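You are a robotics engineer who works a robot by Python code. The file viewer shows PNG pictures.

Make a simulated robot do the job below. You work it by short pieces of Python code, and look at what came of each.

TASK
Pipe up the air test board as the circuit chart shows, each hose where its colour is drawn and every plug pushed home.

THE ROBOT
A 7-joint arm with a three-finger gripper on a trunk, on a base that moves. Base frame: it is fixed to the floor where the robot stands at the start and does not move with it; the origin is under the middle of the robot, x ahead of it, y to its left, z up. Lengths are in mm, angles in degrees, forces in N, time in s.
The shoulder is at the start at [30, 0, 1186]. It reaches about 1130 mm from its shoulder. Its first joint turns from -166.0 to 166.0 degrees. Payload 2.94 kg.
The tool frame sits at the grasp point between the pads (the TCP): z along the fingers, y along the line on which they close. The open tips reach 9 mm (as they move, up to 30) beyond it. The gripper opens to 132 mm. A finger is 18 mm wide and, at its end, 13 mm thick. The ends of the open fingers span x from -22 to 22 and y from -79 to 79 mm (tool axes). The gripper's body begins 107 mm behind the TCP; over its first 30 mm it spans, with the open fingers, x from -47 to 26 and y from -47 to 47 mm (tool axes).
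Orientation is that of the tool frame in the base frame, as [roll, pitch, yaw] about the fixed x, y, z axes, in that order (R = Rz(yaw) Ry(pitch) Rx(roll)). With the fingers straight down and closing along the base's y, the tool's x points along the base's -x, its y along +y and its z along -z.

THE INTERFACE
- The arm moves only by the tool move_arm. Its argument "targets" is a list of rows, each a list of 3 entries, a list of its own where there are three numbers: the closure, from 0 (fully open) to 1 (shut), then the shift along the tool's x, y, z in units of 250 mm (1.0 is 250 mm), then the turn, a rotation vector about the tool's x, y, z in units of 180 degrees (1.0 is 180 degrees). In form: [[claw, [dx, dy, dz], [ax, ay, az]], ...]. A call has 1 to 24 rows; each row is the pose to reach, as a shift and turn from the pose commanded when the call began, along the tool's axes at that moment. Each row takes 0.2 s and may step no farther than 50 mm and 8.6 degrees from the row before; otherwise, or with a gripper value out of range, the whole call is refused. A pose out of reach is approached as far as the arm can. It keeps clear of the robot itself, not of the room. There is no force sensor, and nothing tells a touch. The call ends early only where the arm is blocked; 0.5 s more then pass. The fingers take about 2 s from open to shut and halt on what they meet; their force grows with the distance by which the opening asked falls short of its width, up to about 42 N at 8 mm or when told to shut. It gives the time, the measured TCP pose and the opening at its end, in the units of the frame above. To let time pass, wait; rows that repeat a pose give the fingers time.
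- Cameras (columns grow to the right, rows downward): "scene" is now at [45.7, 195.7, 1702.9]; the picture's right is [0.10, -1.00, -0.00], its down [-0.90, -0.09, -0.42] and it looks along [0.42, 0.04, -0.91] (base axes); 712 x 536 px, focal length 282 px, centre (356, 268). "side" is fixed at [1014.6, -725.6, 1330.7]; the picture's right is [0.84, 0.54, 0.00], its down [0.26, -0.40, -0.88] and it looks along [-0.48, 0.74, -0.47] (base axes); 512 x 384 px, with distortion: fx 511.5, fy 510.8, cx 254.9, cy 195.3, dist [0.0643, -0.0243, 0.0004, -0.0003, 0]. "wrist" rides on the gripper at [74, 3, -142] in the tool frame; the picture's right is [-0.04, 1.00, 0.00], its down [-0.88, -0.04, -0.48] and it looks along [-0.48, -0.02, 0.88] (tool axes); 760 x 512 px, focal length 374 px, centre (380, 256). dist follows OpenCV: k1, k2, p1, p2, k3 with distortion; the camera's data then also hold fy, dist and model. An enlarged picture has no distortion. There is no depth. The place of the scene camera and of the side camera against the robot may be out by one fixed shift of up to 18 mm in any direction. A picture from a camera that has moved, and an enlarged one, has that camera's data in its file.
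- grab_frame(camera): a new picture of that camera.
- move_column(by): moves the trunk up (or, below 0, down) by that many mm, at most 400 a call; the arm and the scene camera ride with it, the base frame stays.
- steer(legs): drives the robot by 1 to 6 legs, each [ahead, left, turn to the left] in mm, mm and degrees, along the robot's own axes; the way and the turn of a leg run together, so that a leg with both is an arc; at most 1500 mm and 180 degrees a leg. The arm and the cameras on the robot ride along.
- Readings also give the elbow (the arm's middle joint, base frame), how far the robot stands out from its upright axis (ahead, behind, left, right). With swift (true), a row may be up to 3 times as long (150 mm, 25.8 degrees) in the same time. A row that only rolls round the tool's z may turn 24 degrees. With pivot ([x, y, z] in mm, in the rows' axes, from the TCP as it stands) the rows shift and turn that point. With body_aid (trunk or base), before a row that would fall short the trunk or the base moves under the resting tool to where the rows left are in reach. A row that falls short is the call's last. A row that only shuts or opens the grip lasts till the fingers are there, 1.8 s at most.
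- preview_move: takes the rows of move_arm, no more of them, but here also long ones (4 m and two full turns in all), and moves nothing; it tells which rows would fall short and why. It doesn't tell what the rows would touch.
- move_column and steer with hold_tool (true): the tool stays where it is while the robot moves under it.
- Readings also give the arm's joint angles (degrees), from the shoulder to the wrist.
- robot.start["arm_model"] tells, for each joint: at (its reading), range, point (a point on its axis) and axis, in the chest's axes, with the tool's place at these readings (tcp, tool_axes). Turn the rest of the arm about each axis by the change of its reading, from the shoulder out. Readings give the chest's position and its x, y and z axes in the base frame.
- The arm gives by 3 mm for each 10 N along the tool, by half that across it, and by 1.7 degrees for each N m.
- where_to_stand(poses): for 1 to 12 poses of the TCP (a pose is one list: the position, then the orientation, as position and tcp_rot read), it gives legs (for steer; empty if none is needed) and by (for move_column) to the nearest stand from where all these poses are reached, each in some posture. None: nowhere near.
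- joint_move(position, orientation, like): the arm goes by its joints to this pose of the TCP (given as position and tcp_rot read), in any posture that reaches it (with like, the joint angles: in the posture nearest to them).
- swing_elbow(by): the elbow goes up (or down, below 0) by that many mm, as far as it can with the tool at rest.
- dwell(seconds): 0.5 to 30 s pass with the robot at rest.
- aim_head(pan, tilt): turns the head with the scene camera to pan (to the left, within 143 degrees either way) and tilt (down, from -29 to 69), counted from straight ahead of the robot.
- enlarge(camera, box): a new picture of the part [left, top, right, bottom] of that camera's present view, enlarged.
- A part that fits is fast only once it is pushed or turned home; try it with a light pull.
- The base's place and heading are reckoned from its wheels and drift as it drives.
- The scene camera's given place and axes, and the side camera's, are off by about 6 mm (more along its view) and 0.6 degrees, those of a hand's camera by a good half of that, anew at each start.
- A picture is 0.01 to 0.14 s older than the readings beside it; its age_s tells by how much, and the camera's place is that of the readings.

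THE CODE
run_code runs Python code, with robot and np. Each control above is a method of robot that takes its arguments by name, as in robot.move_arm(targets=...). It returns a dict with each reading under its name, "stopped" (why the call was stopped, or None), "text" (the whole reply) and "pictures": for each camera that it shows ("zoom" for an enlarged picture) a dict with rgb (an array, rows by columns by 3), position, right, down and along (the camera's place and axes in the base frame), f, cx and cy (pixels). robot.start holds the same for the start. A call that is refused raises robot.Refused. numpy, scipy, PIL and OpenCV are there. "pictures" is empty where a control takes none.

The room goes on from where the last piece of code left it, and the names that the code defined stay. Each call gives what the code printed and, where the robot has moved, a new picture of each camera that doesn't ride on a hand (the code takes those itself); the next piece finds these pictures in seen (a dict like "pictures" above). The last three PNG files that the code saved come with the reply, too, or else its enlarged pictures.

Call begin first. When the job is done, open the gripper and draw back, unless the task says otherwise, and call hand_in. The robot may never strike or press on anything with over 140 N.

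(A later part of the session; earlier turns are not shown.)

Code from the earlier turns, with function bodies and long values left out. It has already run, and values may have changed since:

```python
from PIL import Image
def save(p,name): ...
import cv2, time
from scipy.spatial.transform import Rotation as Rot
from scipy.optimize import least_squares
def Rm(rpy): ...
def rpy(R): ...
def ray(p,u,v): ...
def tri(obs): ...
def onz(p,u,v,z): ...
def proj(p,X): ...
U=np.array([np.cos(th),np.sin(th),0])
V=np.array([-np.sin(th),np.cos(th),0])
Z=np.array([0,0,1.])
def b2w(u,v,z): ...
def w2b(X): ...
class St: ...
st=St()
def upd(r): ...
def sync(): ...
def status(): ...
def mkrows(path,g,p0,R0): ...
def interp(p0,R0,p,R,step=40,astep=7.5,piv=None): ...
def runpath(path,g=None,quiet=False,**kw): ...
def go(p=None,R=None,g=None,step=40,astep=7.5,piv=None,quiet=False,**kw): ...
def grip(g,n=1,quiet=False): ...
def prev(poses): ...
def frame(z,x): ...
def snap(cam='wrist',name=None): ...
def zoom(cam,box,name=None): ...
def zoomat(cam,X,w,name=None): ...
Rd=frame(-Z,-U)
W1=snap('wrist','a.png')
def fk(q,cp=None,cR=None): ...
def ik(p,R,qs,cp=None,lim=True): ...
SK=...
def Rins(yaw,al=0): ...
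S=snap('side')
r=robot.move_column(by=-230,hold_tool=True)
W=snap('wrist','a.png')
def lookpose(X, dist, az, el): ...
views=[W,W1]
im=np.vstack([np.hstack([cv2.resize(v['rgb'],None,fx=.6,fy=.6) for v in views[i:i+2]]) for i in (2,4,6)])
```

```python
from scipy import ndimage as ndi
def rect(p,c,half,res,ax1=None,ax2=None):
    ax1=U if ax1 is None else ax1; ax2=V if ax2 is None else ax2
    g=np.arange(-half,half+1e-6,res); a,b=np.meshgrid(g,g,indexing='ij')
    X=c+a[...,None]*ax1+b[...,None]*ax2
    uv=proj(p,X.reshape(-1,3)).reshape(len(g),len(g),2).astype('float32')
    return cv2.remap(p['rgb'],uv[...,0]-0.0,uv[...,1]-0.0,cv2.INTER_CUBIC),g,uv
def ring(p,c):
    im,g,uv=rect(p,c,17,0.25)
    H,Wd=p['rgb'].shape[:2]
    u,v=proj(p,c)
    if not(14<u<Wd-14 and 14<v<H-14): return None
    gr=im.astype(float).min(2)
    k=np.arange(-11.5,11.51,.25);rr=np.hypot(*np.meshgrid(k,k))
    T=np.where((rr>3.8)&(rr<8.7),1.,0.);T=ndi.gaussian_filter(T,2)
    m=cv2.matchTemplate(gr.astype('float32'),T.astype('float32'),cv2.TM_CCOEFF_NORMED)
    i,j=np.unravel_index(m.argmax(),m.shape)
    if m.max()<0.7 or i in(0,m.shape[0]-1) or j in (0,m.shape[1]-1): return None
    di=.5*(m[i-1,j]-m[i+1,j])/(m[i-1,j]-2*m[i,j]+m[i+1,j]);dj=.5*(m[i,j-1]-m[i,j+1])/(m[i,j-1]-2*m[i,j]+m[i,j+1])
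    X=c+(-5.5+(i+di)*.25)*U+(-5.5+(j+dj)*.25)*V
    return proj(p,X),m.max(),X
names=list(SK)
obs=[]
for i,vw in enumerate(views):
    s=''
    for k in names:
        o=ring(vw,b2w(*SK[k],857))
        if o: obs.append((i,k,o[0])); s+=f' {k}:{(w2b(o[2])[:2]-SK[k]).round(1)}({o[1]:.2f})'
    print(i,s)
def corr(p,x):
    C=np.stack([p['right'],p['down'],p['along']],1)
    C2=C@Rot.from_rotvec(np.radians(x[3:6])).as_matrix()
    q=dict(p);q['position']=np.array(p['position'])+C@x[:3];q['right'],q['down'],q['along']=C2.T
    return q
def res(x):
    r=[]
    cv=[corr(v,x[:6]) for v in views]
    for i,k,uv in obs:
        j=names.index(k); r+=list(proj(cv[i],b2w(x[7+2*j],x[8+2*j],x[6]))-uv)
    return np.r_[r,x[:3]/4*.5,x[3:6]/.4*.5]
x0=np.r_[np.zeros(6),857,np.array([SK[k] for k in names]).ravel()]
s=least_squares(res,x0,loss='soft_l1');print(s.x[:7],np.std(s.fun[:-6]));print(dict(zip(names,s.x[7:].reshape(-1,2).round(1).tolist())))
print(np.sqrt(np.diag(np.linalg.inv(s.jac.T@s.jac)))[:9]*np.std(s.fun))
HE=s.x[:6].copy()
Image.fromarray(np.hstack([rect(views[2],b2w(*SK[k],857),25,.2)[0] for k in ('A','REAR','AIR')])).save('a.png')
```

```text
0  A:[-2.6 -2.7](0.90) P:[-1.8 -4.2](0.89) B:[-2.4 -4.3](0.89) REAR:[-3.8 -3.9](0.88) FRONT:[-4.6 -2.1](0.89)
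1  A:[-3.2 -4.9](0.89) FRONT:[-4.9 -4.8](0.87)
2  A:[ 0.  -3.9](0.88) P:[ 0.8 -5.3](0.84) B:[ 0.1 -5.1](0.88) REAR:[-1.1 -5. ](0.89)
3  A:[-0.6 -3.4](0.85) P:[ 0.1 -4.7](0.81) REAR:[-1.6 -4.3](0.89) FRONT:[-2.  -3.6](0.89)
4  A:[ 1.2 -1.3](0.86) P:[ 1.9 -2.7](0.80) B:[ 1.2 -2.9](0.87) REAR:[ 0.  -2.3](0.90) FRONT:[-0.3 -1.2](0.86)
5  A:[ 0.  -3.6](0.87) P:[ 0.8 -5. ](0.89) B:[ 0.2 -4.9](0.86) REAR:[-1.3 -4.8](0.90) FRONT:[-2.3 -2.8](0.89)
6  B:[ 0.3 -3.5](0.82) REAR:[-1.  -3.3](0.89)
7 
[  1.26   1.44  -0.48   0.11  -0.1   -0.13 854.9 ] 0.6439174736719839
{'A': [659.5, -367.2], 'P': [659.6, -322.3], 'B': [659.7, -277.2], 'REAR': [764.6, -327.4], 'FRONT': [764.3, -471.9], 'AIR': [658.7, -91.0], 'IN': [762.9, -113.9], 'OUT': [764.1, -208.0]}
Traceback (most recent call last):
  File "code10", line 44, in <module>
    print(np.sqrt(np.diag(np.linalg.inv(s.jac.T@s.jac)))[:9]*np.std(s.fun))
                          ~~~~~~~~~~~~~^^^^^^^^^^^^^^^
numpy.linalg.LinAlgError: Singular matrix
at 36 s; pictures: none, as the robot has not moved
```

```python
def rect(p,c,half,res,ax1=None,ax2=None):
    ax1=U if ax1 is None else ax1; ax2=V if ax2 is None else ax2
    g=np.arange(-half,half+1e-6,res); a,b=np.meshgrid(g,g,indexing='ij')
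    X=c+a[...,None]*ax1+b[...,None]*ax2
    uv=proj(p,X.reshape(-1,3)).reshape(len(g),len(g),2).astype('float32')
    return cv2.remap(p['rgb'],uv[...,0]-0.5,uv[...,1]-0.5,cv2.INTER_CUBIC),g,uv
SK.update({'A': [659.5, -367.2], 'P': [659.6, -322.3], 'B': [659.7, -277.2], 'REAR': [764.6, -327.4], 'FRONT': [764.3, -471.9], 'AIR': [659.7, -97.0], 'IN': [764.6, -120], 'OUT': [764.6, -214.0]})
obs=[]
for i,vw in enumerate(views):
    s=''
    for k in names:
        o=ring(vw,b2w(*SK[k],855))
        if o: obs.append((i,k,o[0])); s+=f' {k}:{(w2b(o[2])[:2]-SK[k]).round(1)}'
    print(i,s)
x0=np.r_[np.zeros(6),855,np.array([SK[k] for k in names]).ravel()]
s=least_squares(res,x0,loss='soft_l1');print(s.x[:7],np.std(s.fun[:-6]));print(dict(zip(names,s.x[7:].reshape(-1,2).round(1).tolist())))
print(np.sqrt(np.diag(np.linalg.pinv(s.jac.T@s.jac)))[:9]*np.std(s.fun))
HE=s.x[:6].copy(); SK=dict(zip(names,s.x[7:].reshape(-1,2).tolist())); ZS=s.x[6]
Image.fromarray(np.hstack([rect(corr(views[2],HE),b2w(*SK[k],ZS),25,.2)[0] for k in ('A','REAR','AIR')])).save('a.png')
```

```text
0  A:[-0.6  0.4] P:[-0.6  0.3] B:[-0.6 -0.1] REAR:[-0.8  0.3] FRONT:[-0.9  0.6] OUT:[-0.4 -0.4]
1  A:[-0.9 -1. ] P:[-0.8 -0.9] B:[-0.7 -1.1] REAR:[-0.6 -0.9] FRONT:[-1.  -1.2] OUT:[-0.1 -1.2]
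2  A:[ 0.1 -0.4] P:[ 0.  -0.5] B:[-0.1 -0.6] REAR:[-0.4 -0.5] AIR:[ 0.2 -1.2] IN:[ 0.1 -1.2]
3  A:[-0.6 -0.7] P:[-0.7 -0.8] REAR:[-0.9 -0.7] FRONT:[-0.5 -1.2] OUT:[-0.8 -1.4]
4  A:[0.6 1.2] P:[0.5 1.1] B:[0.4 0.5] REAR:[0.1 1.2] FRONT:[0.5 1. ]
5  A:[-0.3  0.2] P:[-0.4  0.1] B:[-0.4 -0.2] REAR:[-1.  0.] FRONT:[-1.2  0.7] IN:[-0.3 -0.7] OUT:[-0.6 -0.8]
6  B:[ 0.  -0.2] REAR:[-0.4  0. ] AIR:[ 0.2 -0.8] IN:[ 0.2 -0.9] OUT:[-0.  -0.9]
7  AIR:[ 0.3 -1.1] IN:[-0.  -1.2] OUT:[-0.1 -0.8]
[  0.66   1.14  -0.75   0.13  -0.07  -0.09 855.04] 0.5530952361797907
{'A': [659.5, -367.3], 'P': [659.5, -322.4], 'B': [659.6, -277.3], 'REAR': [764.5, -327.4], 'FRONT': [764.2, -472.0], 'AIR': [659.8, -97.5], 'IN': [764.7, -120.5], 'OUT': [764.5, -214.7]}
[0.54 0.71 1.   0.08 0.09 0.05 0.98 0.22 0.22]
at 36 s; pictures: a.png
```

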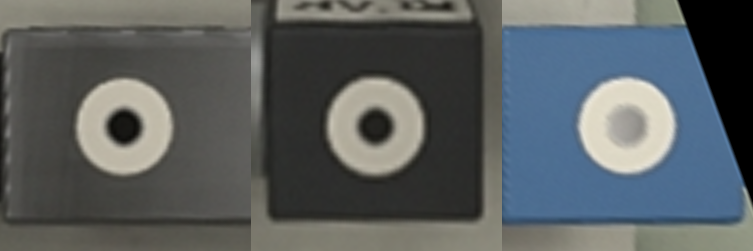

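```python
_snap,_zoom=snap,zoom
def wsnap(name=None): return corr(snap('wrist',name),HE)
def wzoom(X,w,name=None):
    p=wsnap(); h,wd=p['rgb'].shape[:2]; u,v=proj(p,X); hh=w*h/wd
    u=np.clip(u,w/2,wd-w/2); v=np.clip(v,hh/2,h-hh/2)
    return corr(zoom('wrist',[round(u-w/2),round(v-hh/2),round(u+w/2),round(v+hh/2)],name),HE)
def hd(a): return np.cos(np.radians(a))*U+np.sin(np.radians(a))*V
def settle(p,R,n=3,tol=0.35,quiet=False):
    for i in range(n):
        e=p-st.p; er=Rot.from_matrix(R@st.R.T).as_rotvec(degrees=True)
        if np.linalg.norm(e)<tol and np.linalg.norm(er)<0.45: break
        R2=Rot.from_rotvec(np.radians(er)).as_matrix()@st.cR if np.linalg.norm(er)>0.4 else st.cR
        go(st.cp+e,R2,quiet=True)
    if not quiet: print('settled',i,w2b(st.p-p),'at',w2b(st.p))
print(w2b(onz(corr(W1,HE),184,119,809)),w2b(onz(corr(W1,HE),212,196,809)))
go(b2w(600,-300,1000),Rd)
go(b2w(480,-440,960),frame(-Z,hd(135)),g=0.6)
go(b2w(432,-500,900),frame(-Z,V))
Wa=wsnap('a.png'); Za=wzoom(b2w(432,-525,809),160,'b.png')
```

```text
[ 437.13 -534.02  809.  ] [ 501.62 -527.96  809.  ]
t 37.8 tcp(b) [ 598.12 -301.86  998.2 ] err(b) [-1.88 -1.86 -1.8 ] rerr(b) [0.4 0.1 0.1] gap 132.1 J [6.9, 16.2, 18.7, 69.0, 0.4, 75.9, -27.4] elb [ 228.69 -112.74 1332.4 ] stop None
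t 40.1 tcp(b) [ 481.28 -440.75  959.1 ] err(b) [ 1.28 -0.75 -0.9 ] rerr(b) [-0.   -0.28  0.  ] gap 53.2 J [23.4, 13.4, 21.9, 74.4, 0.3, 69.7, 1.2] elb [ 183.33 -158.12 1331.  ] stop None
t 42.0 tcp(b) [ 434.22 -501.39  899.  ] err(b) [ 2.22 -1.39 -1.  ] rerr(b) [ 0.2 -0.2  0.1] gap 53.2 J [30.3, 16.6, 24.3, 74.7, 0.3, 64.2, 39.2] elb [ 183.45 -194.1  1311.1 ] stop None
at 42 s; pictures: scene, side, a.png, b.png
```

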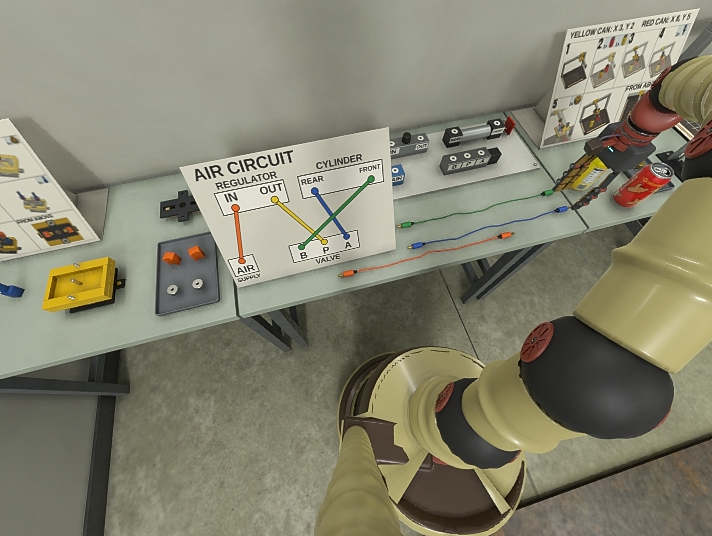

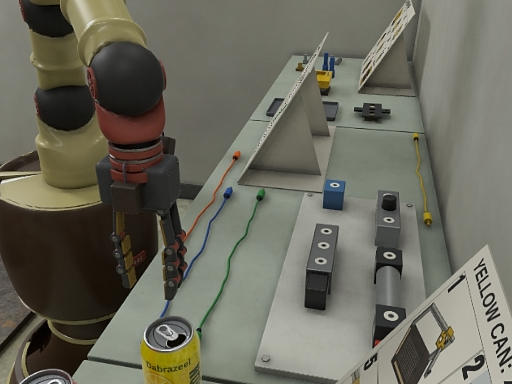

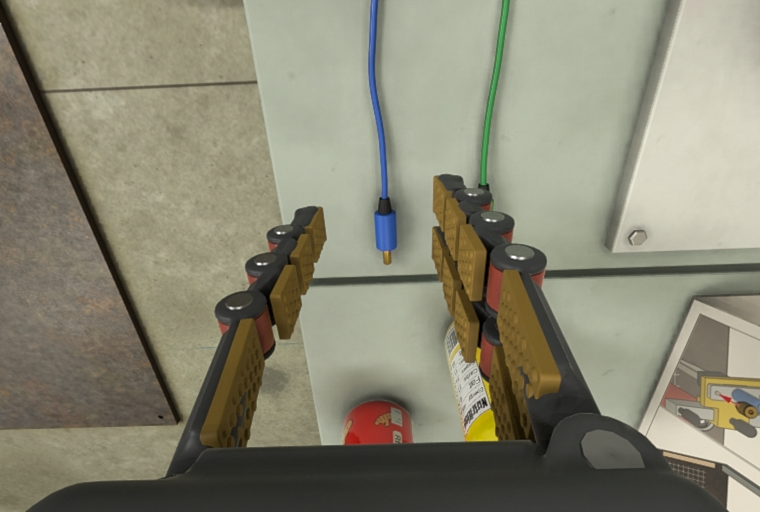

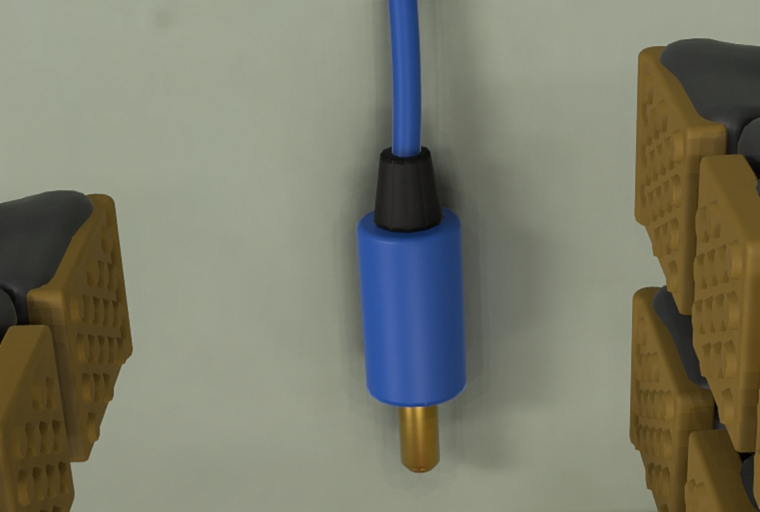

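```python
def totool(p):
    q=dict(p);R=p['tR'];q['position']=R.T@(p['position']-p['tp'])
    for k in('right','down','along'): q[k]=R.T@p[k]
    return q
def onplane(p,u,v,ax,val):
    o,d=ray(p,u,v);return o+d*(val-o[ax])/d[ax]
T=totool(Za);print('cam in tool',T['position'],T['along'])
print('single near corner x=9',onplane(T,113,197,0,9),'y=-26.6',onplane(T,113,197,1,-26.6),'far x=-9',onplane(T,132,354,0,-9))
print('pair near corner x=22',onplane(T,640,50,0,22),'y=26.6',onplane(T,640,50,1,26.6),'x=4',onplane(T,636,220,0,4),'x=-4',onplane(T,634,290,0,-4),'x=-22',onplane(T,630,441,0,-22))
go(b2w(432,-580,985),frame(-Z,V),quiet=True) if False else None
go(b2w(470,-500,900),frame(-Z,hd(140)))
Zb_=wzoom(b2w(437,-534,809),160,'a.png')
go(b2w(420,-520,900),frame(-Z,hd(20)))
Zc_=wzoom(b2w(437,-534,809),160,'b.png')
```

```text
cam in tool [  73.23    3.68 -142.23] [-0.47 -0.02  0.88]
single near corner x=9 [  9.   -27.83  29.63] y=-26.6 [ 11.5  -26.6   22.94] far x=-9 [ -9.   -27.89  29.79]
pair near corner x=22 [22.   25.9  30.04] y=26.6 [20.38 26.6  35.5 ] x=4 [ 4.   25.94 30.19] x=-4 [-4.   25.94 30.4 ] x=-22 [-22.    25.86  29.99]
t 43.9 tcp(b) [ 472.83 -500.21  899.3 ] err(b) [ 2.83 -0.21 -0.7 ] rerr(b) [0.35 0.1  0.1 ] gap 53.2 J [27.7, 20.5, 22.8, 70.6, 0.2, 66.1, -8.2] elb [ 203.55 -204.63 1301.6 ] stop None
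t 47.7 tcp(b) [ 421.39 -521.38  898.9 ] err(b) [ 1.39 -1.38 -1.1 ] rerr(b) [ 0.26 -0.12  0.  ] gap 53.2 J [32.4, 18.0, 23.6, 73.7, 0.3, 64.7, 107.1] elb [ 177.51 -209.6  1307.3 ] stop None
at 48 s; pictures: scene, side, a.png, b.png
```

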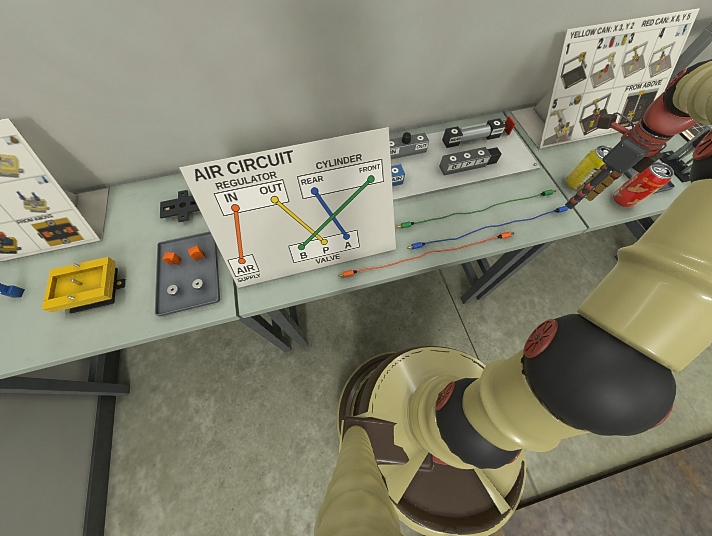

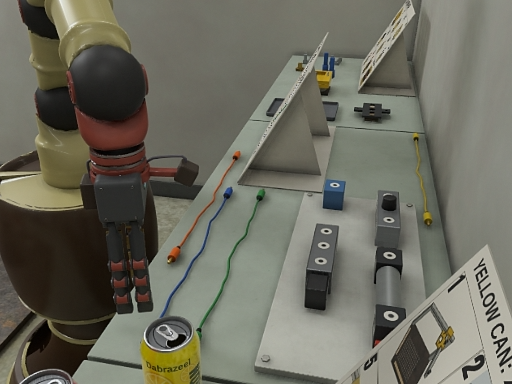

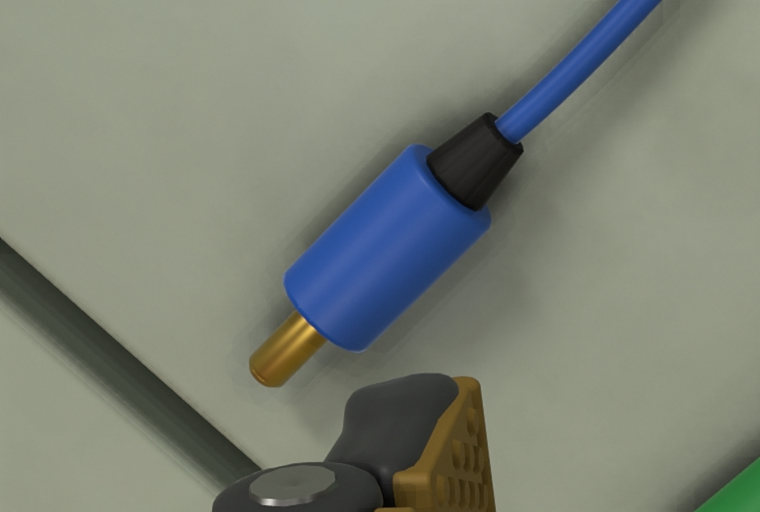

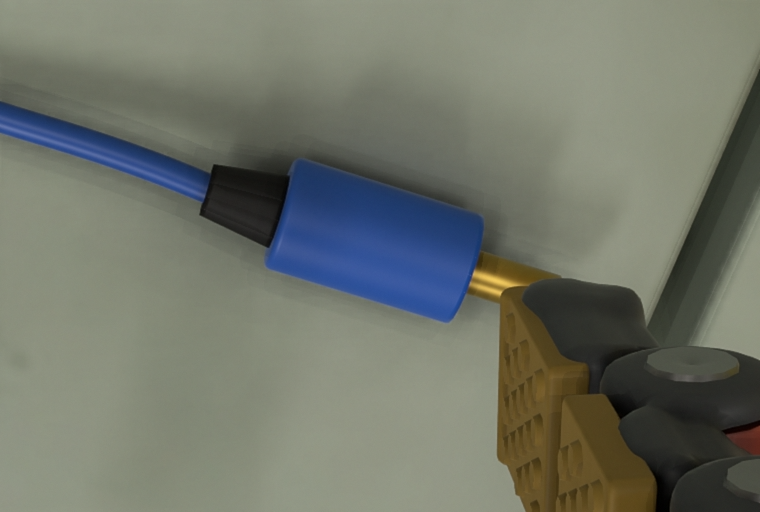

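```python
Xr,e=tri([(Za,405,152),(Zb_,506,131),(Zc_,206,190)]);print('relief end',w2b(Xr),e)
Xt,e=tri([(Za,420,464),(Zb_,264,373)]);print('tip',w2b(Xt),e)
zz=Xr[2]
a,b=onz(Zc_,279,213,zz),onz(Zc_,471,268,zz);print('body',w2b(a),w2b(b),np.linalg.norm(a-b))
def width(p,uv1,uv2,X):
    o,d1=ray(p,*uv1);_,d2=ray(p,*uv2);return np.linalg.norm(X-o)*np.arccos(d1@d2)
print('dia',width(Zc_,(392,187),(361,297),(a+b)/2),width(Za,(362,308),(463,304),(a+b)/2),'tip',width(Za,(400,430),(439,430),Xt),'hose',width(Za,(391,100),(421,100),Xr),'relief',width(Zc_,(214,165),(200,215),Xr),width(Zc_,(290,177),(269,246),a))
print(w2b(onz(Za,420,464,zz)),w2b(onz(Zb_,264,373,zz)),w2b(onz(Zb_,325,311,zz)),w2b(onz(Za,416,388,zz)))
```

```text
relief end [ 437.03 -510.09  807.09] [0.73, 0.34, 0.99]
tip [ 436.94 -556.97  812.4 ] [0.11, 0.11]
body [ 437.85 -519.46  807.09] [ 438.68 -546.16  807.09] 26.711616616315624
dia 14.695826622998505 14.548672219850017 tip 5.760957840005884 hose 4.118884966395725 relief 6.595224629938299 9.207264851667658
[ 436.85 -559.85  807.09] [ 437.45 -559.53  807.09] [ 437.22 -546.43  807.09] [ 436.68 -546.98  807.09]
at 48 s; pictures: none, as the robot has not moved
```

```python
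HUE={'blue':(100,125),'green':(55,85),'orange':(3,16),'yellow':(21,32)}
def cmask(im,col):
    h=cv2.cvtColor(im,cv2.COLOR_RGB2HSV);lo,hi=HUE[col]
    return ((h[...,0]>=lo)&(h[...,0]<=hi)&(h[...,1]>(150 if col=='yellow' else 110))&(h[...,2]>25)).astype('uint8')
ZT=800.8;RP=7.25
def findplug(p,c,col,tguess,half=32):
    res=0.15
    im,g,uv=rect(p,c,half,res);m=cmask(im,col)
    m=cv2.morphologyEx(m,cv2.MORPH_CLOSE,np.ones((5,5),'uint8'))
    k=cv2.getStructuringElement(cv2.MORPH_ELLIPSE,(51,51));m2=cv2.morphologyEx(m,cv2.MORPH_OPEN,k)
    m2=cv2.dilate(m2,np.ones((13,13),'uint8'))&m
    cs,_=cv2.findContours(m2,cv2.RETR_EXTERNAL,cv2.CHAIN_APPROX_NONE);cn=max(cs,key=cv2.contourArea);hull=cv2.convexHull(cn)
    (cx,cy),(w,h),ang=cv2.minAreaRect(hull)
    a=np.radians(ang if w>h else ang+90)
    t=np.sin(a)*U+np.cos(a)*V
    if t@tguess<0:t=-t
    C=c+(g[0]+cy*res)*U+(g[0]+cx*res)*V
    print('plug centre',w2b(C),'heading',round(np.degrees(np.arctan2(t@V,t@U)),1),'size',round(max(w,h)*res,1),round(min(w,h)*res,1))
    return C,t
def draw(p,F,t,name=None,col=(255,0,255),im=None):
    im=p['rgb'].copy() if im is None else im
    a=np.cross(t,[0.3,0.5,0.8]);a/=np.linalg.norm(a);b=np.cross(t,a);ph=np.linspace(0,2*np.pi,48)
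    for s,r_ in((0,RP),(-26,RP),(13,2.85),(-36,3.3)):
        P=F+s*t+r_*(np.outer(np.cos(ph),a)+np.outer(np.sin(ph),b))
        cv2.polylines(im,[((proj(p,P)-.5)*16).astype('int32')],True,col,1,cv2.LINE_AA,4)
    if name: Image.fromarray(im).save(name)
    return im
for p in (Za,Zb_,Zc_): C,t=findplug(p,b2w(437,-533,ZT+RP),'blue',-V)
C,t=findplug(Za,b2w(437,-533,ZT+RP),'blue',-V)
def pickpose(C,t,al=5,xf=25.5,m=0.3,tip=29.5):
    a=np.radians(al);R=frame(-Z*np.cos(a)+t*np.sin(a),-t)
    ze=(RP-m-(xf+22)*np.sin(a))/np.cos(a)
    return C+13*t-R@np.array([-xf,0,tip-ze]),R
pp,Rp=pickpose(C,t)
go(pp+45*Z,Rp,g=0.79)
go(pp+12*Z);settle(pp+12*Z,Rp)
Zd=wzoom(C,160);C2,t2=findplug(Zd,C,'blue',t);draw(Zd,C2+13*t2,t2,'a.png')
T=totool(Zd);print(w2b(pp))
```

```text
plug centre [ 436.66 -534.98  808.05] heading -89.3 size 28.9 14.5
plug centre [ 437.02 -534.55  808.05] heading -90.0 size 28.5 14.5
plug centre [ 438.21 -532.91  808.05] heading -89.3 size 27.2 14.8
plug centre [ 436.66 -534.98  808.05] heading -89.3 size 28.9 14.5
t 50.3 tcp(b) [ 438.67 -522.23  874.6 ] err(b) [ 2.18 -1.97 -2.81] rerr(b) [ 0.2  -0.1   0.33] gap 27.1 J [29.8, 17.5, 25.3, 75.5, -3.4, 57.7, 40.7] elb [ 185.39 -201.54 1306.  ] stop None
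t 51.6 tcp(b) [ 439.95 -522.8   841.1 ] err(b) [ 3.46 -2.55 -3.31] rerr(b) [ 0.2  -0.1   0.23] gap 27.1 J [29.8, 18.9, 26.9, 76.0, -3.5, 54.2, 41.1] elb [ 197.12 -209.61 1293.  ] stop None
settled 2 [-0.4   0.27  0.39] at [ 436.08 -519.99  844.8 ]
plug centre [ 437.36 -535.05  808.05] heading -89.5 size 29.4 14.3
[ 436.48 -520.26  832.41]
at 54 s; pictures: scene, side, a.png
```

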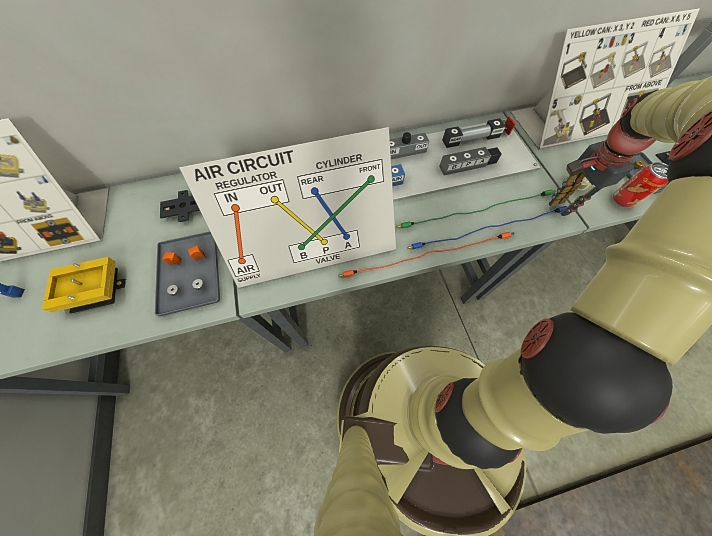

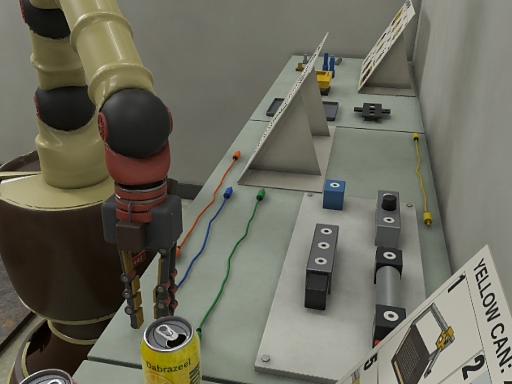

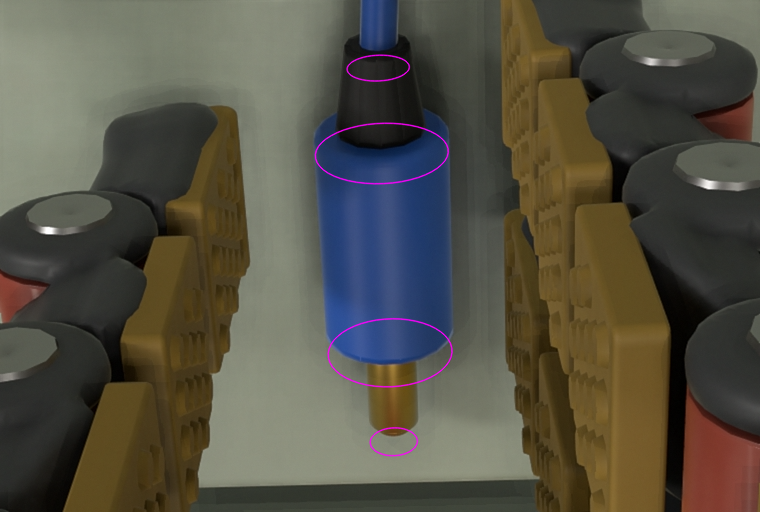

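```python
def findplug(p,c,col,tguess,half=32):
    res=0.15
    im,g,uv=rect(p,c,half,res);m=cmask(im,col)
    m=cv2.morphologyEx(m,cv2.MORPH_CLOSE,np.ones((5,5),'uint8'))
    k=cv2.getStructuringElement(cv2.MORPH_ELLIPSE,(51,51));m2=cv2.morphologyEx(m,cv2.MORPH_OPEN,k)
    m2=cv2.dilate(m2,np.ones((13,13),'uint8'))&m
    cs,_=cv2.findContours(m2,cv2.RETR_EXTERNAL,cv2.CHAIN_APPROX_NONE);cn=max(cs,key=cv2.contourArea);hull=cv2.convexHull(cn)
    (cx,cy),(w,h),ang=cv2.minAreaRect(hull)
    a=np.radians(ang if w>h else ang+90)
    t=np.sin(a)*U+np.cos(a)*V
    if t@tguess<0:t=-t
    C=c+(g[0]+cy*res)*U+(g[0]+cx*res)*V
    E=C+t*max(w,h)*res/2
    d=E-p['position'];tl=abs(d@t/d[2])
    F=E-t*(RP-0.8)*tl
    C=F-13*t
    print('plug centre',w2b(C),'heading',round(np.degrees(np.arctan2(t@V,t@U)),1),'size',round(max(w,h)*res,1),round(min(w,h)*res,1))
    return C,t
for p in (Za,Zb_,Zc_,Zd): C,t=findplug(p,b2w(437,-533,ZT+RP),'blue',-V)
draw(Zd,C+13*t,t,'a.png')
pp,Rp=pickpose(C,t);print(w2b(pp))
go(st.cp+(pp+5*Z-st.p));settle(pp+5*Z,Rp)
for i in range(7):
    go(st.cp-1.3*Z)
```

```text
plug centre [ 436.64 -533.09  808.05] heading -89.3 size 28.9 14.5
plug centre [ 437.03 -533.09  808.05] heading -90.0 size 28.5 14.5
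plug centre [ 438.2  -532.24  808.05] heading -89.3 size 27.2 14.8
plug centre [ 437.31 -532.41  808.05] heading -89.5 size 29.4 14.4
[ 437.18 -517.69  832.41]
t 54.5 tcp(b) [ 435.39 -516.96  838.1 ] err(b) [ 0.5   0.24 -1.73] rerr(b) [ 0.2  -0.1   0.23] gap 27.1 J [29.8, 18.1, 27.3, 77.0, -3.6, 53.5, 41.2] elb [ 194.84 -208.87 1297.3 ] stop None
settled 2 [0.75 1.28 1.29] at [ 437.94 -516.41  838.7 ]
t 56.8 tcp(b) [ 437.03 -516.29  836.9 ] err(b) [ 2.06 -0.15 -1.64] rerr(b) [ 0.4  -0.2  -0.27] gap 27.1 J [29.5, 17.9, 27.5, 77.3, -4.1, 53.2, 42.3] elb [ 193.86 -205.74 1294.6 ] stop None
t 57.4 tcp(b) [ 436.63 -515.93  836.  ] err(b) [ 1.66  0.21 -1.24] rerr(b) [ 0.4  -0.2  -0.27] gap 27.1 J [29.5, 18.0, 27.6, 77.3, -4.1, 53.1, 42.3] elb [ 193.86 -205.74 1294.6 ] stop None
t 57.9 tcp(b) [ 436.99 -515.53  835.4 ] err(b) [ 2.02  0.61 -0.54] rerr(b) [ 0.4  -0.2  -0.27] gap 27.1 J [29.5, 18.0, 27.6, 77.3, -4.1, 53.0, 42.3] elb [ 193.86 -205.74 1293.8 ] stop None
t 58.5 tcp(b) [ 436.37 -516.04  832.6 ] err(b) [ 1.4   0.09 -2.04] rerr(b) [ 0.4  -0.2  -0.27] gap 27.1 J [29.5, 18.1, 27.7, 77.4, -4.1, 52.8, 42.4] elb [ 195.32 -210.44 1294.2 ] stop None
t 59.0 tcp(b) [ 436.09 -517.96  831.2 ] err(b) [ 1.12 -1.83 -2.14] rerr(b) [ 0.4  -0.2  -0.27] gap 27.1 J [29.5, 18.1, 27.7, 77.4, -4.2, 52.7, 42.4] elb [ 195.32 -210.44 1294.2 ] stop None
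t 59.5 tcp(b) [ 437.   -516.06  832.6 ] err(b) [2.04 0.07 0.56] rerr(b) [ 0.4  -0.3  -0.26] gap 27.1 J [29.5, 18.1, 27.8, 77.4, -4.1, 52.6, 42.3] elb [ 193.49 -207.62 1293.1 ] stop None
t 59.8 tcp(b) [ 437.   -516.06  832.5 ] err(b) [2.04 0.07 1.76] rerr(b) [ 0.4  -0.3  -0.36] gap 27.1 J [29.5, 18.1, 27.8, 77.4, -4.1, 52.5, 42.3] elb [ 193.49 -207.62 1293.1 ] stop None
at 60 s; pictures: scene, side, a.png
```

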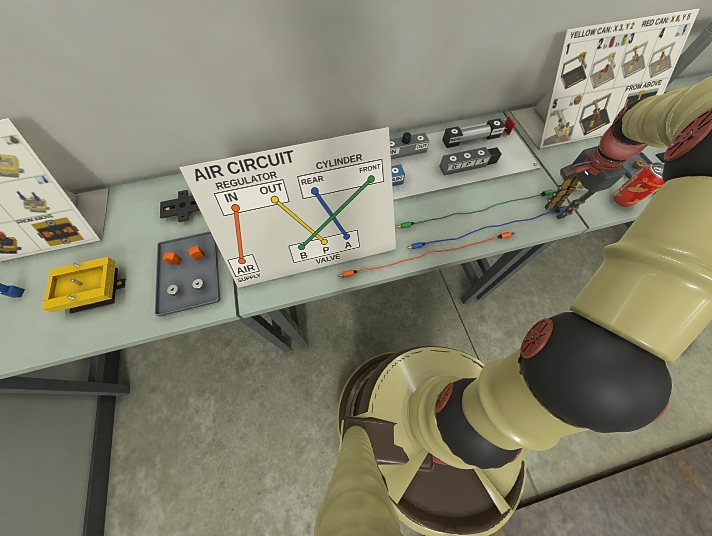

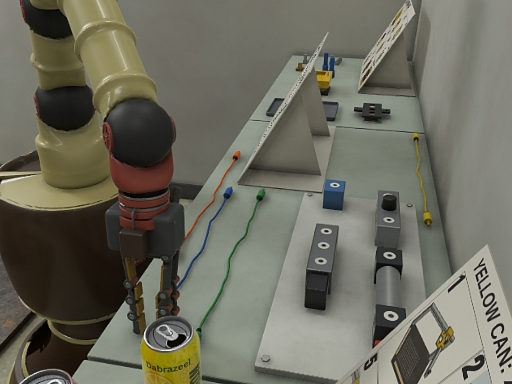

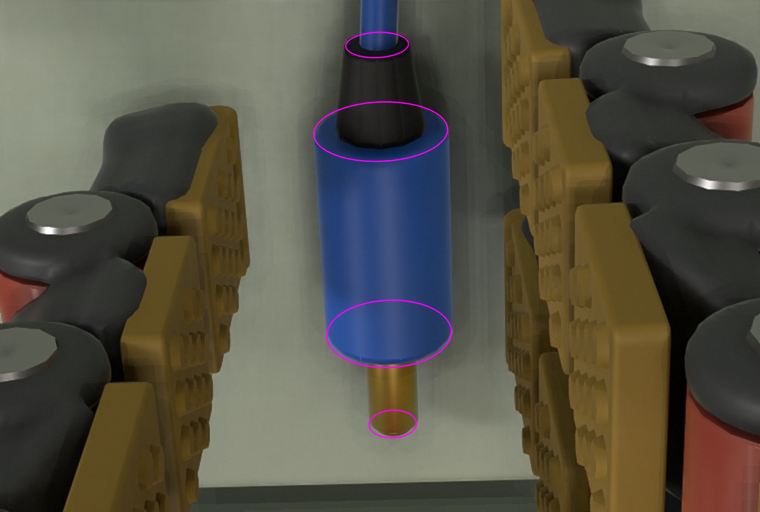

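```python
go(st.cp-1.5*Z)
go(st.cp-1.0*Z)
zc=st.p[2]
go(st.cp+(833.9-st.cp[2])*Z)
Ze=wzoom(C,130);C2,t2=findplug(Ze,C,'blue',t);draw(Ze,C2+13*t2,t2,'a.png')
print('F in tool',st.R.T@(C2+13*t2-st.p))
```

```text
t 60.1 tcp(b) [ 437.1 -516.1  832.4] err(b) [2.13 0.03 3.16] rerr(b) [ 0.3  -0.3  -0.26] gap 27.1 J [29.6, 18.2, 27.8, 77.4, -4.0, 52.5, 42.2] elb [ 196.06 -210.17 1293.9 ] stop None
t 60.5 tcp(b) [ 437.41 -516.11  832.2 ] err(b) [2.45 0.02 3.96] rerr(b) [ 0.3  -0.4  -0.25] gap 27.1 J [29.6, 18.3, 27.8, 77.3, -3.8, 52.5, 42.0] elb [ 196.06 -210.17 1293.9 ] stop None
t 61.1 tcp(b) [ 437.1 -516.1  833.1] err(b) [ 2.13  0.03 -0.8 ] rerr(b) [ 0.3  -0.29  0.24] gap 27.1 J [29.5, 17.9, 27.9, 77.6, -4.1, 52.3, 41.8] elb [ 196.74 -205.74 1296.5 ] stop None
plug centre [ 437.34 -532.88  808.05] heading -89.5 size 29.7 14.4
F in tool [-27.39  -0.12  27.65]
at 61 s; pictures: scene, side, a.png
```

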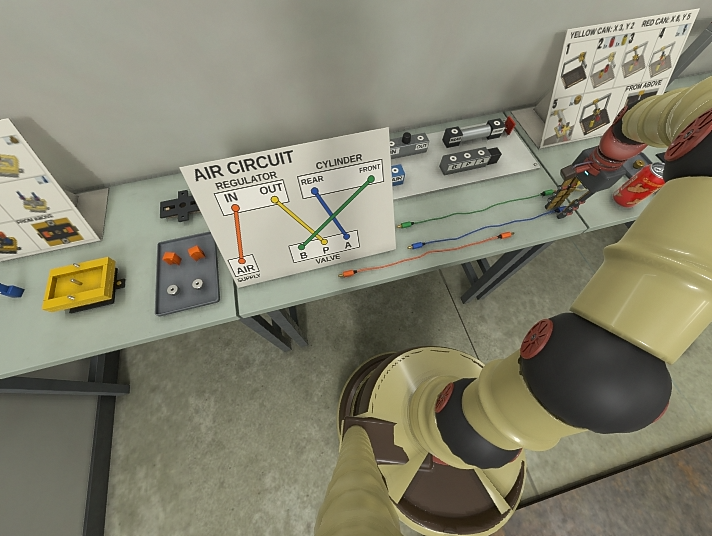

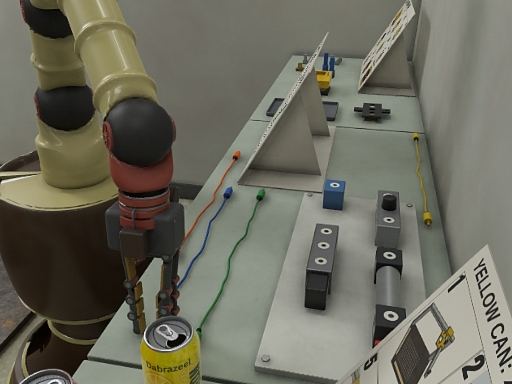

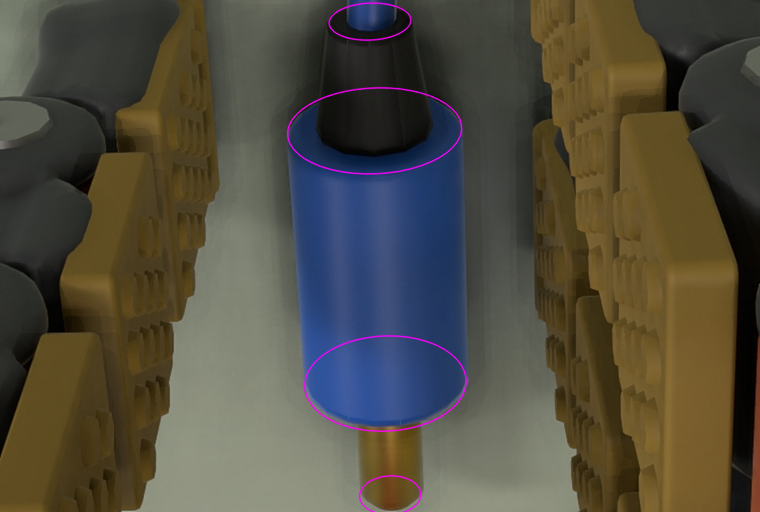

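```python
go(st.cp+1.9*t-0.6*Z)
grip(0.925,2)
Ze=wzoom(C,150,'a.png')
go(st.cp+25*Z)
Zf=wzoom(st.p+st.R@np.array([-13,0,26]),150,'b.png')
```

```text
t 61.6 tcp(b) [ 436.08 -519.14  831.  ] err(b) [ 1.1 -1.1 -2.3] rerr(b) [ 0.1  -0.2   0.23] gap 27.1 J [29.7, 18.0, 27.8, 77.5, -4.2, 52.3, 41.7] elb [ 194.38 -211.26 1293.6 ] stop None
t 63.0 tcp(b) [ 435.7 -519.   831.1] err(b) [ 0.72 -0.96 -2.2 ] rerr(b) [ 0.3  -0.1   0.32] gap 14.9 J [29.7, 18.1, 27.8, 77.4, -4.1, 52.5, 41.6] elb [ 194.38 -211.26 1293.6 ] stop None
t 63.8 tcp(b) [ 435.93 -518.97  856.4 ] err(b) [ 0.94 -0.94 -1.9 ] rerr(b) [ 0.4  -0.09  0.12] gap 14.9 J [29.7, 17.4, 26.4, 76.7, -4.0, 55.3, 41.4] elb [ 190.23 -204.61 1303.5 ] stop None
at 64 s; pictures: scene, side, a.png, b.png
```

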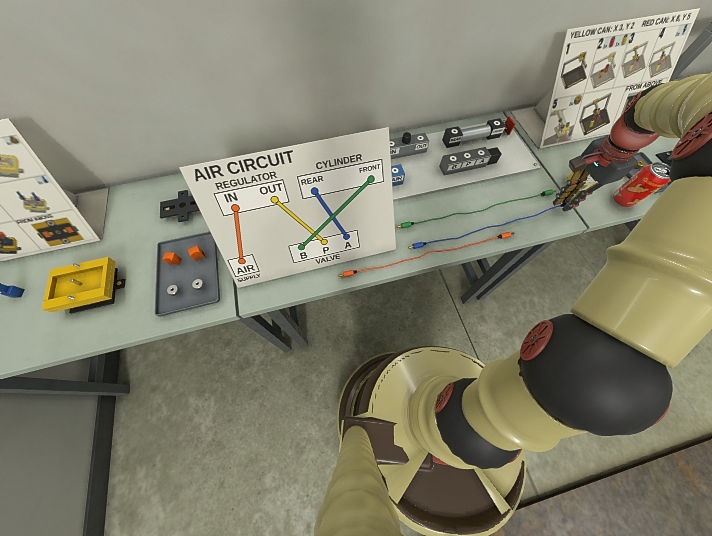

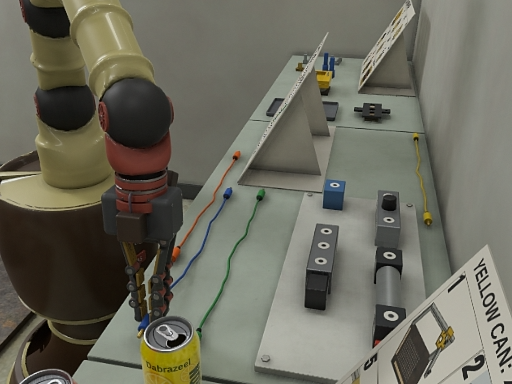

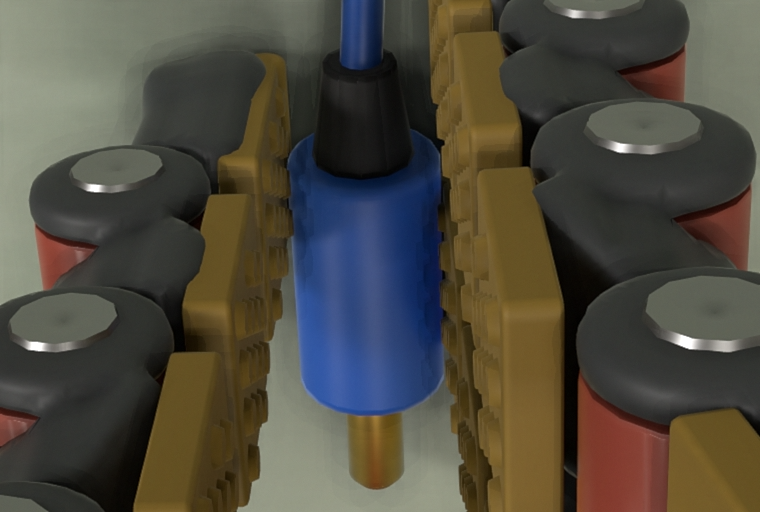

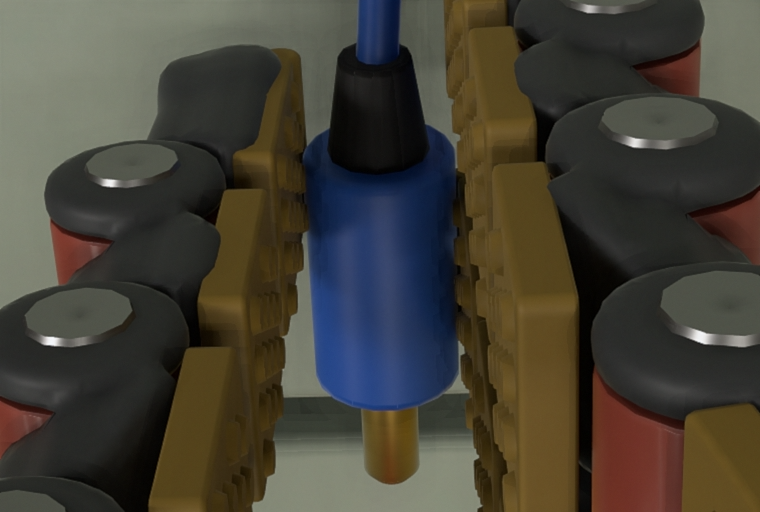

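```python
grip(1.0,2)
Zf=wzoom(st.p+st.R@np.array([-13,0,26]),150,'b.png')
FT=np.array([-25.5,0,26.]) # plug front face in tool frame (first guess)
def simpath(path,q=None,every=3):
    q=np.array(st.last['joint angles']) if q is None else q
    for i,(p,R) in enumerate(path):
        q,e=ik(p,R,q)
        if i%every==0 or i==len(path)-1 or e>1:
            pts=fk(q)[2];print(i,q.round(0),round(e,1),'F',w2b(p+R@FT).round(0),'wrist',w2b(pts[5]).round(0),'elb',w2b(pts[3]).round(0))
def atF(F,R): return F-R@FT,R
def mkpath(wps,step=35,astep=7):
    path=[];p0,R0=st.cp,st.cR
    for p,R in wps:
        path+=interp(p0,R0,p,R,step,astep,FT);p0,R0=p,R
    return path
wps=[atF(b2w(480,-440,900),Rp),atF(b2w(600,-350,930),Rins(0,5))]
path=mkpath(wps);simpath(path)
print(len(path))
r=robot.preview_move(targets=mkrows(path[-24:],st.g,st.cp,st.cR));print(r['text'])
```

```text
t 64.8 tcp(b) [ 435.68 -518.77  856.7 ] err(b) [ 0.7  -0.74 -1.6 ] rerr(b) [ 0.4  -0.09  0.12] gap 14.9 J [29.7, 17.4, 26.4, 76.7, -3.9, 55.4, 41.3] elb [ 188.76 -203.1  1302.3 ] stop None
0 [27. 15. 26. 78. -4. 57. 44.] 0.0 F [ 446. -519.  851.] wrist [ 447. -466. 1141.] elb [ 190. -187. 1310.]
3 [20.  9. 26. 80. -4. 61. 52.] 0.0 F [ 480. -440.  900.] wrist [ 480. -389. 1191.] elb [ 181. -139. 1334.]
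6 [25.  9. 26. 80. 14. 61. 50.] 0.0 F [ 500. -425.  905.] wrist [ 446. -428. 1195.] elb [ 169. -151. 1334.]
9 [29.  9. 26. 83. 33. 60. 48.] 0.0 F [ 520. -410.  910.] wrist [ 404. -452. 1178.] elb [ 156. -160. 1335.]
12 [33.  8. 27. 89. 53. 58. 44.] 0.0 F [ 540. -395.  915.] wrist [ 363. -458. 1143.] elb [ 144. -164. 1337.]
15 [35.  7. 28. 97. 75. 57. 38.] 0.0 F [ 560. -380.  920.] wrist [ 330. -443. 1093.] elb [ 137. -167. 1336.]
18 [ 34.   7.  29. 105.  99.  60.  30.] 0.0 F [ 580. -365.  925.] wrist [ 310. -406. 1037.] elb [ 141. -169. 1333.]
21 [ 30.   9.  30. 113. 124.  68.  23.] 0.0 F [ 600. -350.  930.] wrist [ 309. -350.  981.] elb [ 161. -170. 1324.]
22
every row is in reach
at 65 s; pictures: scene, side, b.png
```

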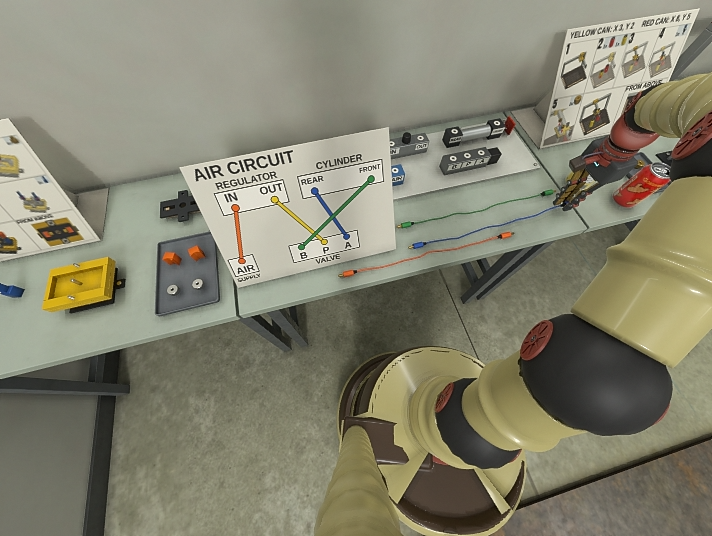

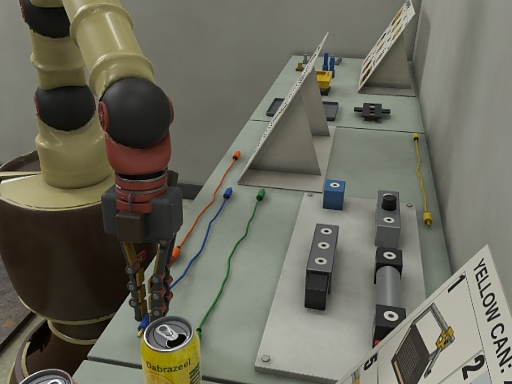

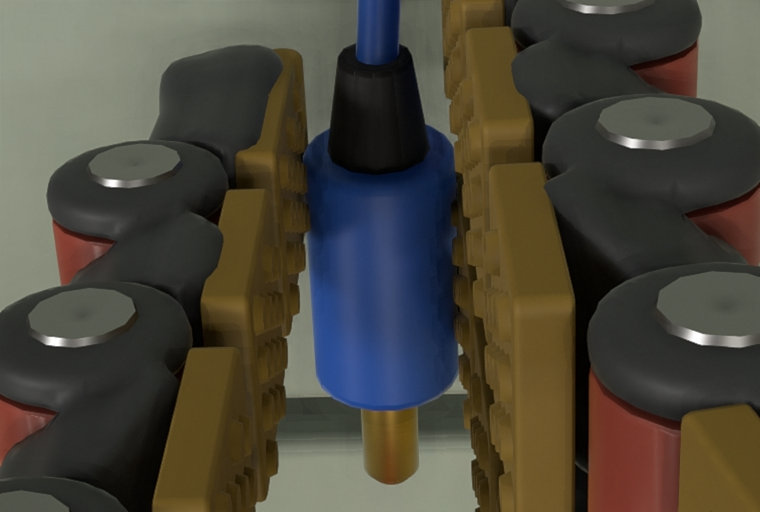

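```python
runpath(path[:12]); s=snap('side','a.png')
runpath(path[12:])
W=wsnap('b.png'); zoomat('side',st.p+st.R@np.array([0,0,-60]),300,'c.png')
```

```text
t 67.7 tcp(b) [ 530.09 -389.5   947.9 ] err(b) [ 1.92 -1.98  0.74] rerr(b) [ 0.26 -0.25  0.1 ] gap 14.9 J [32.1, 6.8, 28.7, 85.4, 46.1, 58.9, 45.7] elb [ 143.5  -161.73 1336.9 ] stop None
t 70.5 tcp(b) [ 576.26 -349.43  957.2 ] err(b) [-0.06  0.57 -0.47] rerr(b) [ 0.03 -0.2  -0.  ] gap 14.9 J [30.3, -2.7, 48.4, 101.3, 122.3, 65.8, 27.4] elb [ 144.56 -145.91 1305.8 ] stop None
at 71 s; pictures: scene, side, a.png, b.png, c.png
```

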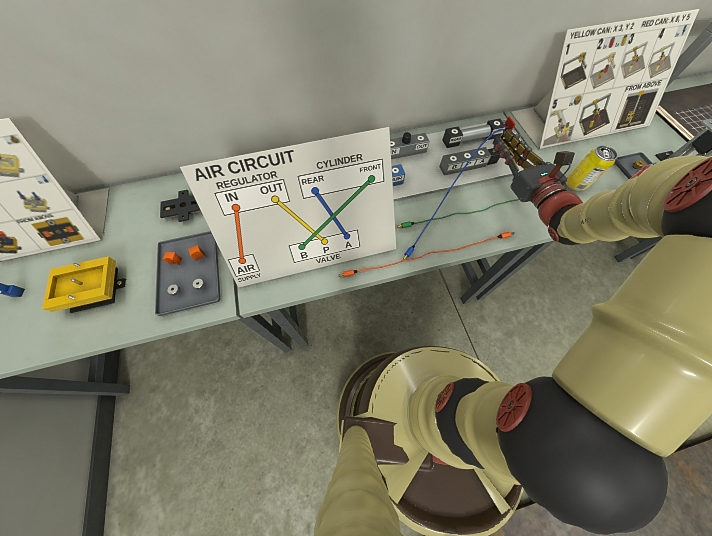

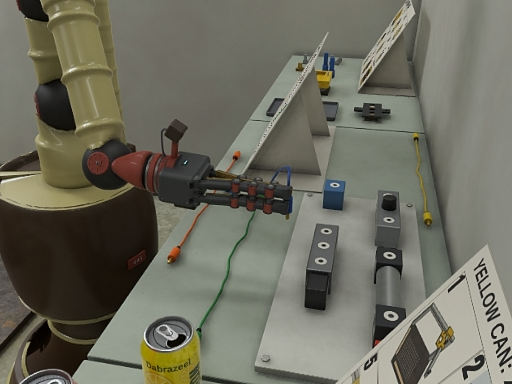

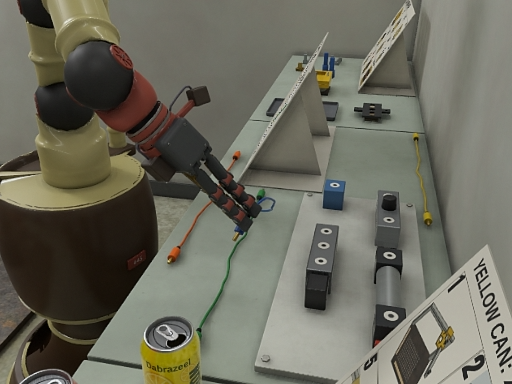

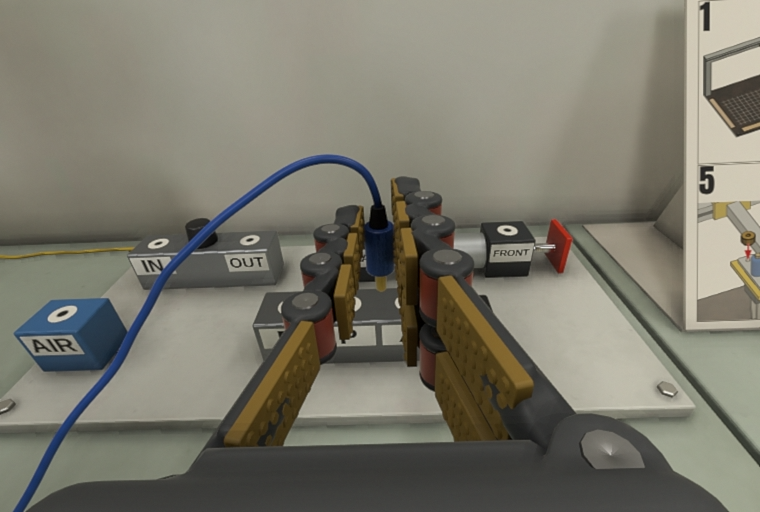

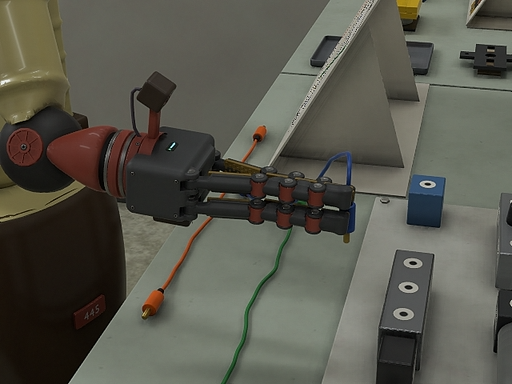

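```python
def calib(pics,ks,sig=(10,.7)):
    ob=[]
    for p,kk in zip(pics,ks):
        for k in kk:
            best=None
            for du in(0,-6,6):
              for dv in(0,-6,6,-12,12):
                o=ring(p,b2w(SK[k][0]+du,SK[k][1]+dv,ZS))
                if o and(best is None or o[1]>best[1]):best=o
            if best: ob.append((p,k,best[0]))
            else: print('no',k)
    def f(x):
        return np.r_[np.concatenate([(proj(corr(p,x),b2w(*SK[k],ZS))-uv)*900/p['f'] for p,k,uv in ob])/0.2,x[:3]/sig[0],x[3:]/sig[1]]
    s=least_squares(f,np.zeros(6));print(s.x,'res mm',(s.fun[:-6]*.2).round(1));return s.x
c1=zoom('side',[295,215,415,335]);c2=zoom('side',[310,165,410,240])
SE=calib([c1,c2],[['A','P','B','REAR','FRONT','OUT'],['AIR','OUT','B']])
def szoom(X,w,name=None): return corr(zoomat('side',X,w,name),SE)
Ri=Rins(0,5)
Fg=b2w(*SK['REAR'],ZS)
go(*atF(Fg+50*Z,Ri),step=25)
Zw=wzoom(st.p+st.R@(FT+[0,0,0]),170,'a.png'); Zs=szoom(st.p+st.R@FT-10*Z,85,'b.png'); zoomat('side',st.p+st.R@np.array([0,0,-60]),300,'c.png')
```

```text
[-1.19  5.44  1.31 -0.03  0.07 -0.18] res mm [-0.   0.1 -0.1  0.1  0.  -0.   0.1  0.  -0.  -0.1 -0.  -0.   0.  -0.1 -0.   0.1  0.   0. ]
t 73.1 tcp(b) [ 741.5  -326.75  932.2 ] err(b) [ 0.66  0.69 -0.51] rerr(b) [-0.02 -0.2   0.1 ] gap 14.9 J [15.2, 12.0, 45.7, 84.5, 135.5, 56.1, 25.4] elb [ 238.08 -159.72 1256.9 ] stop None
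at 74 s; pictures: scene, side, a.png, b.png, c.png
```

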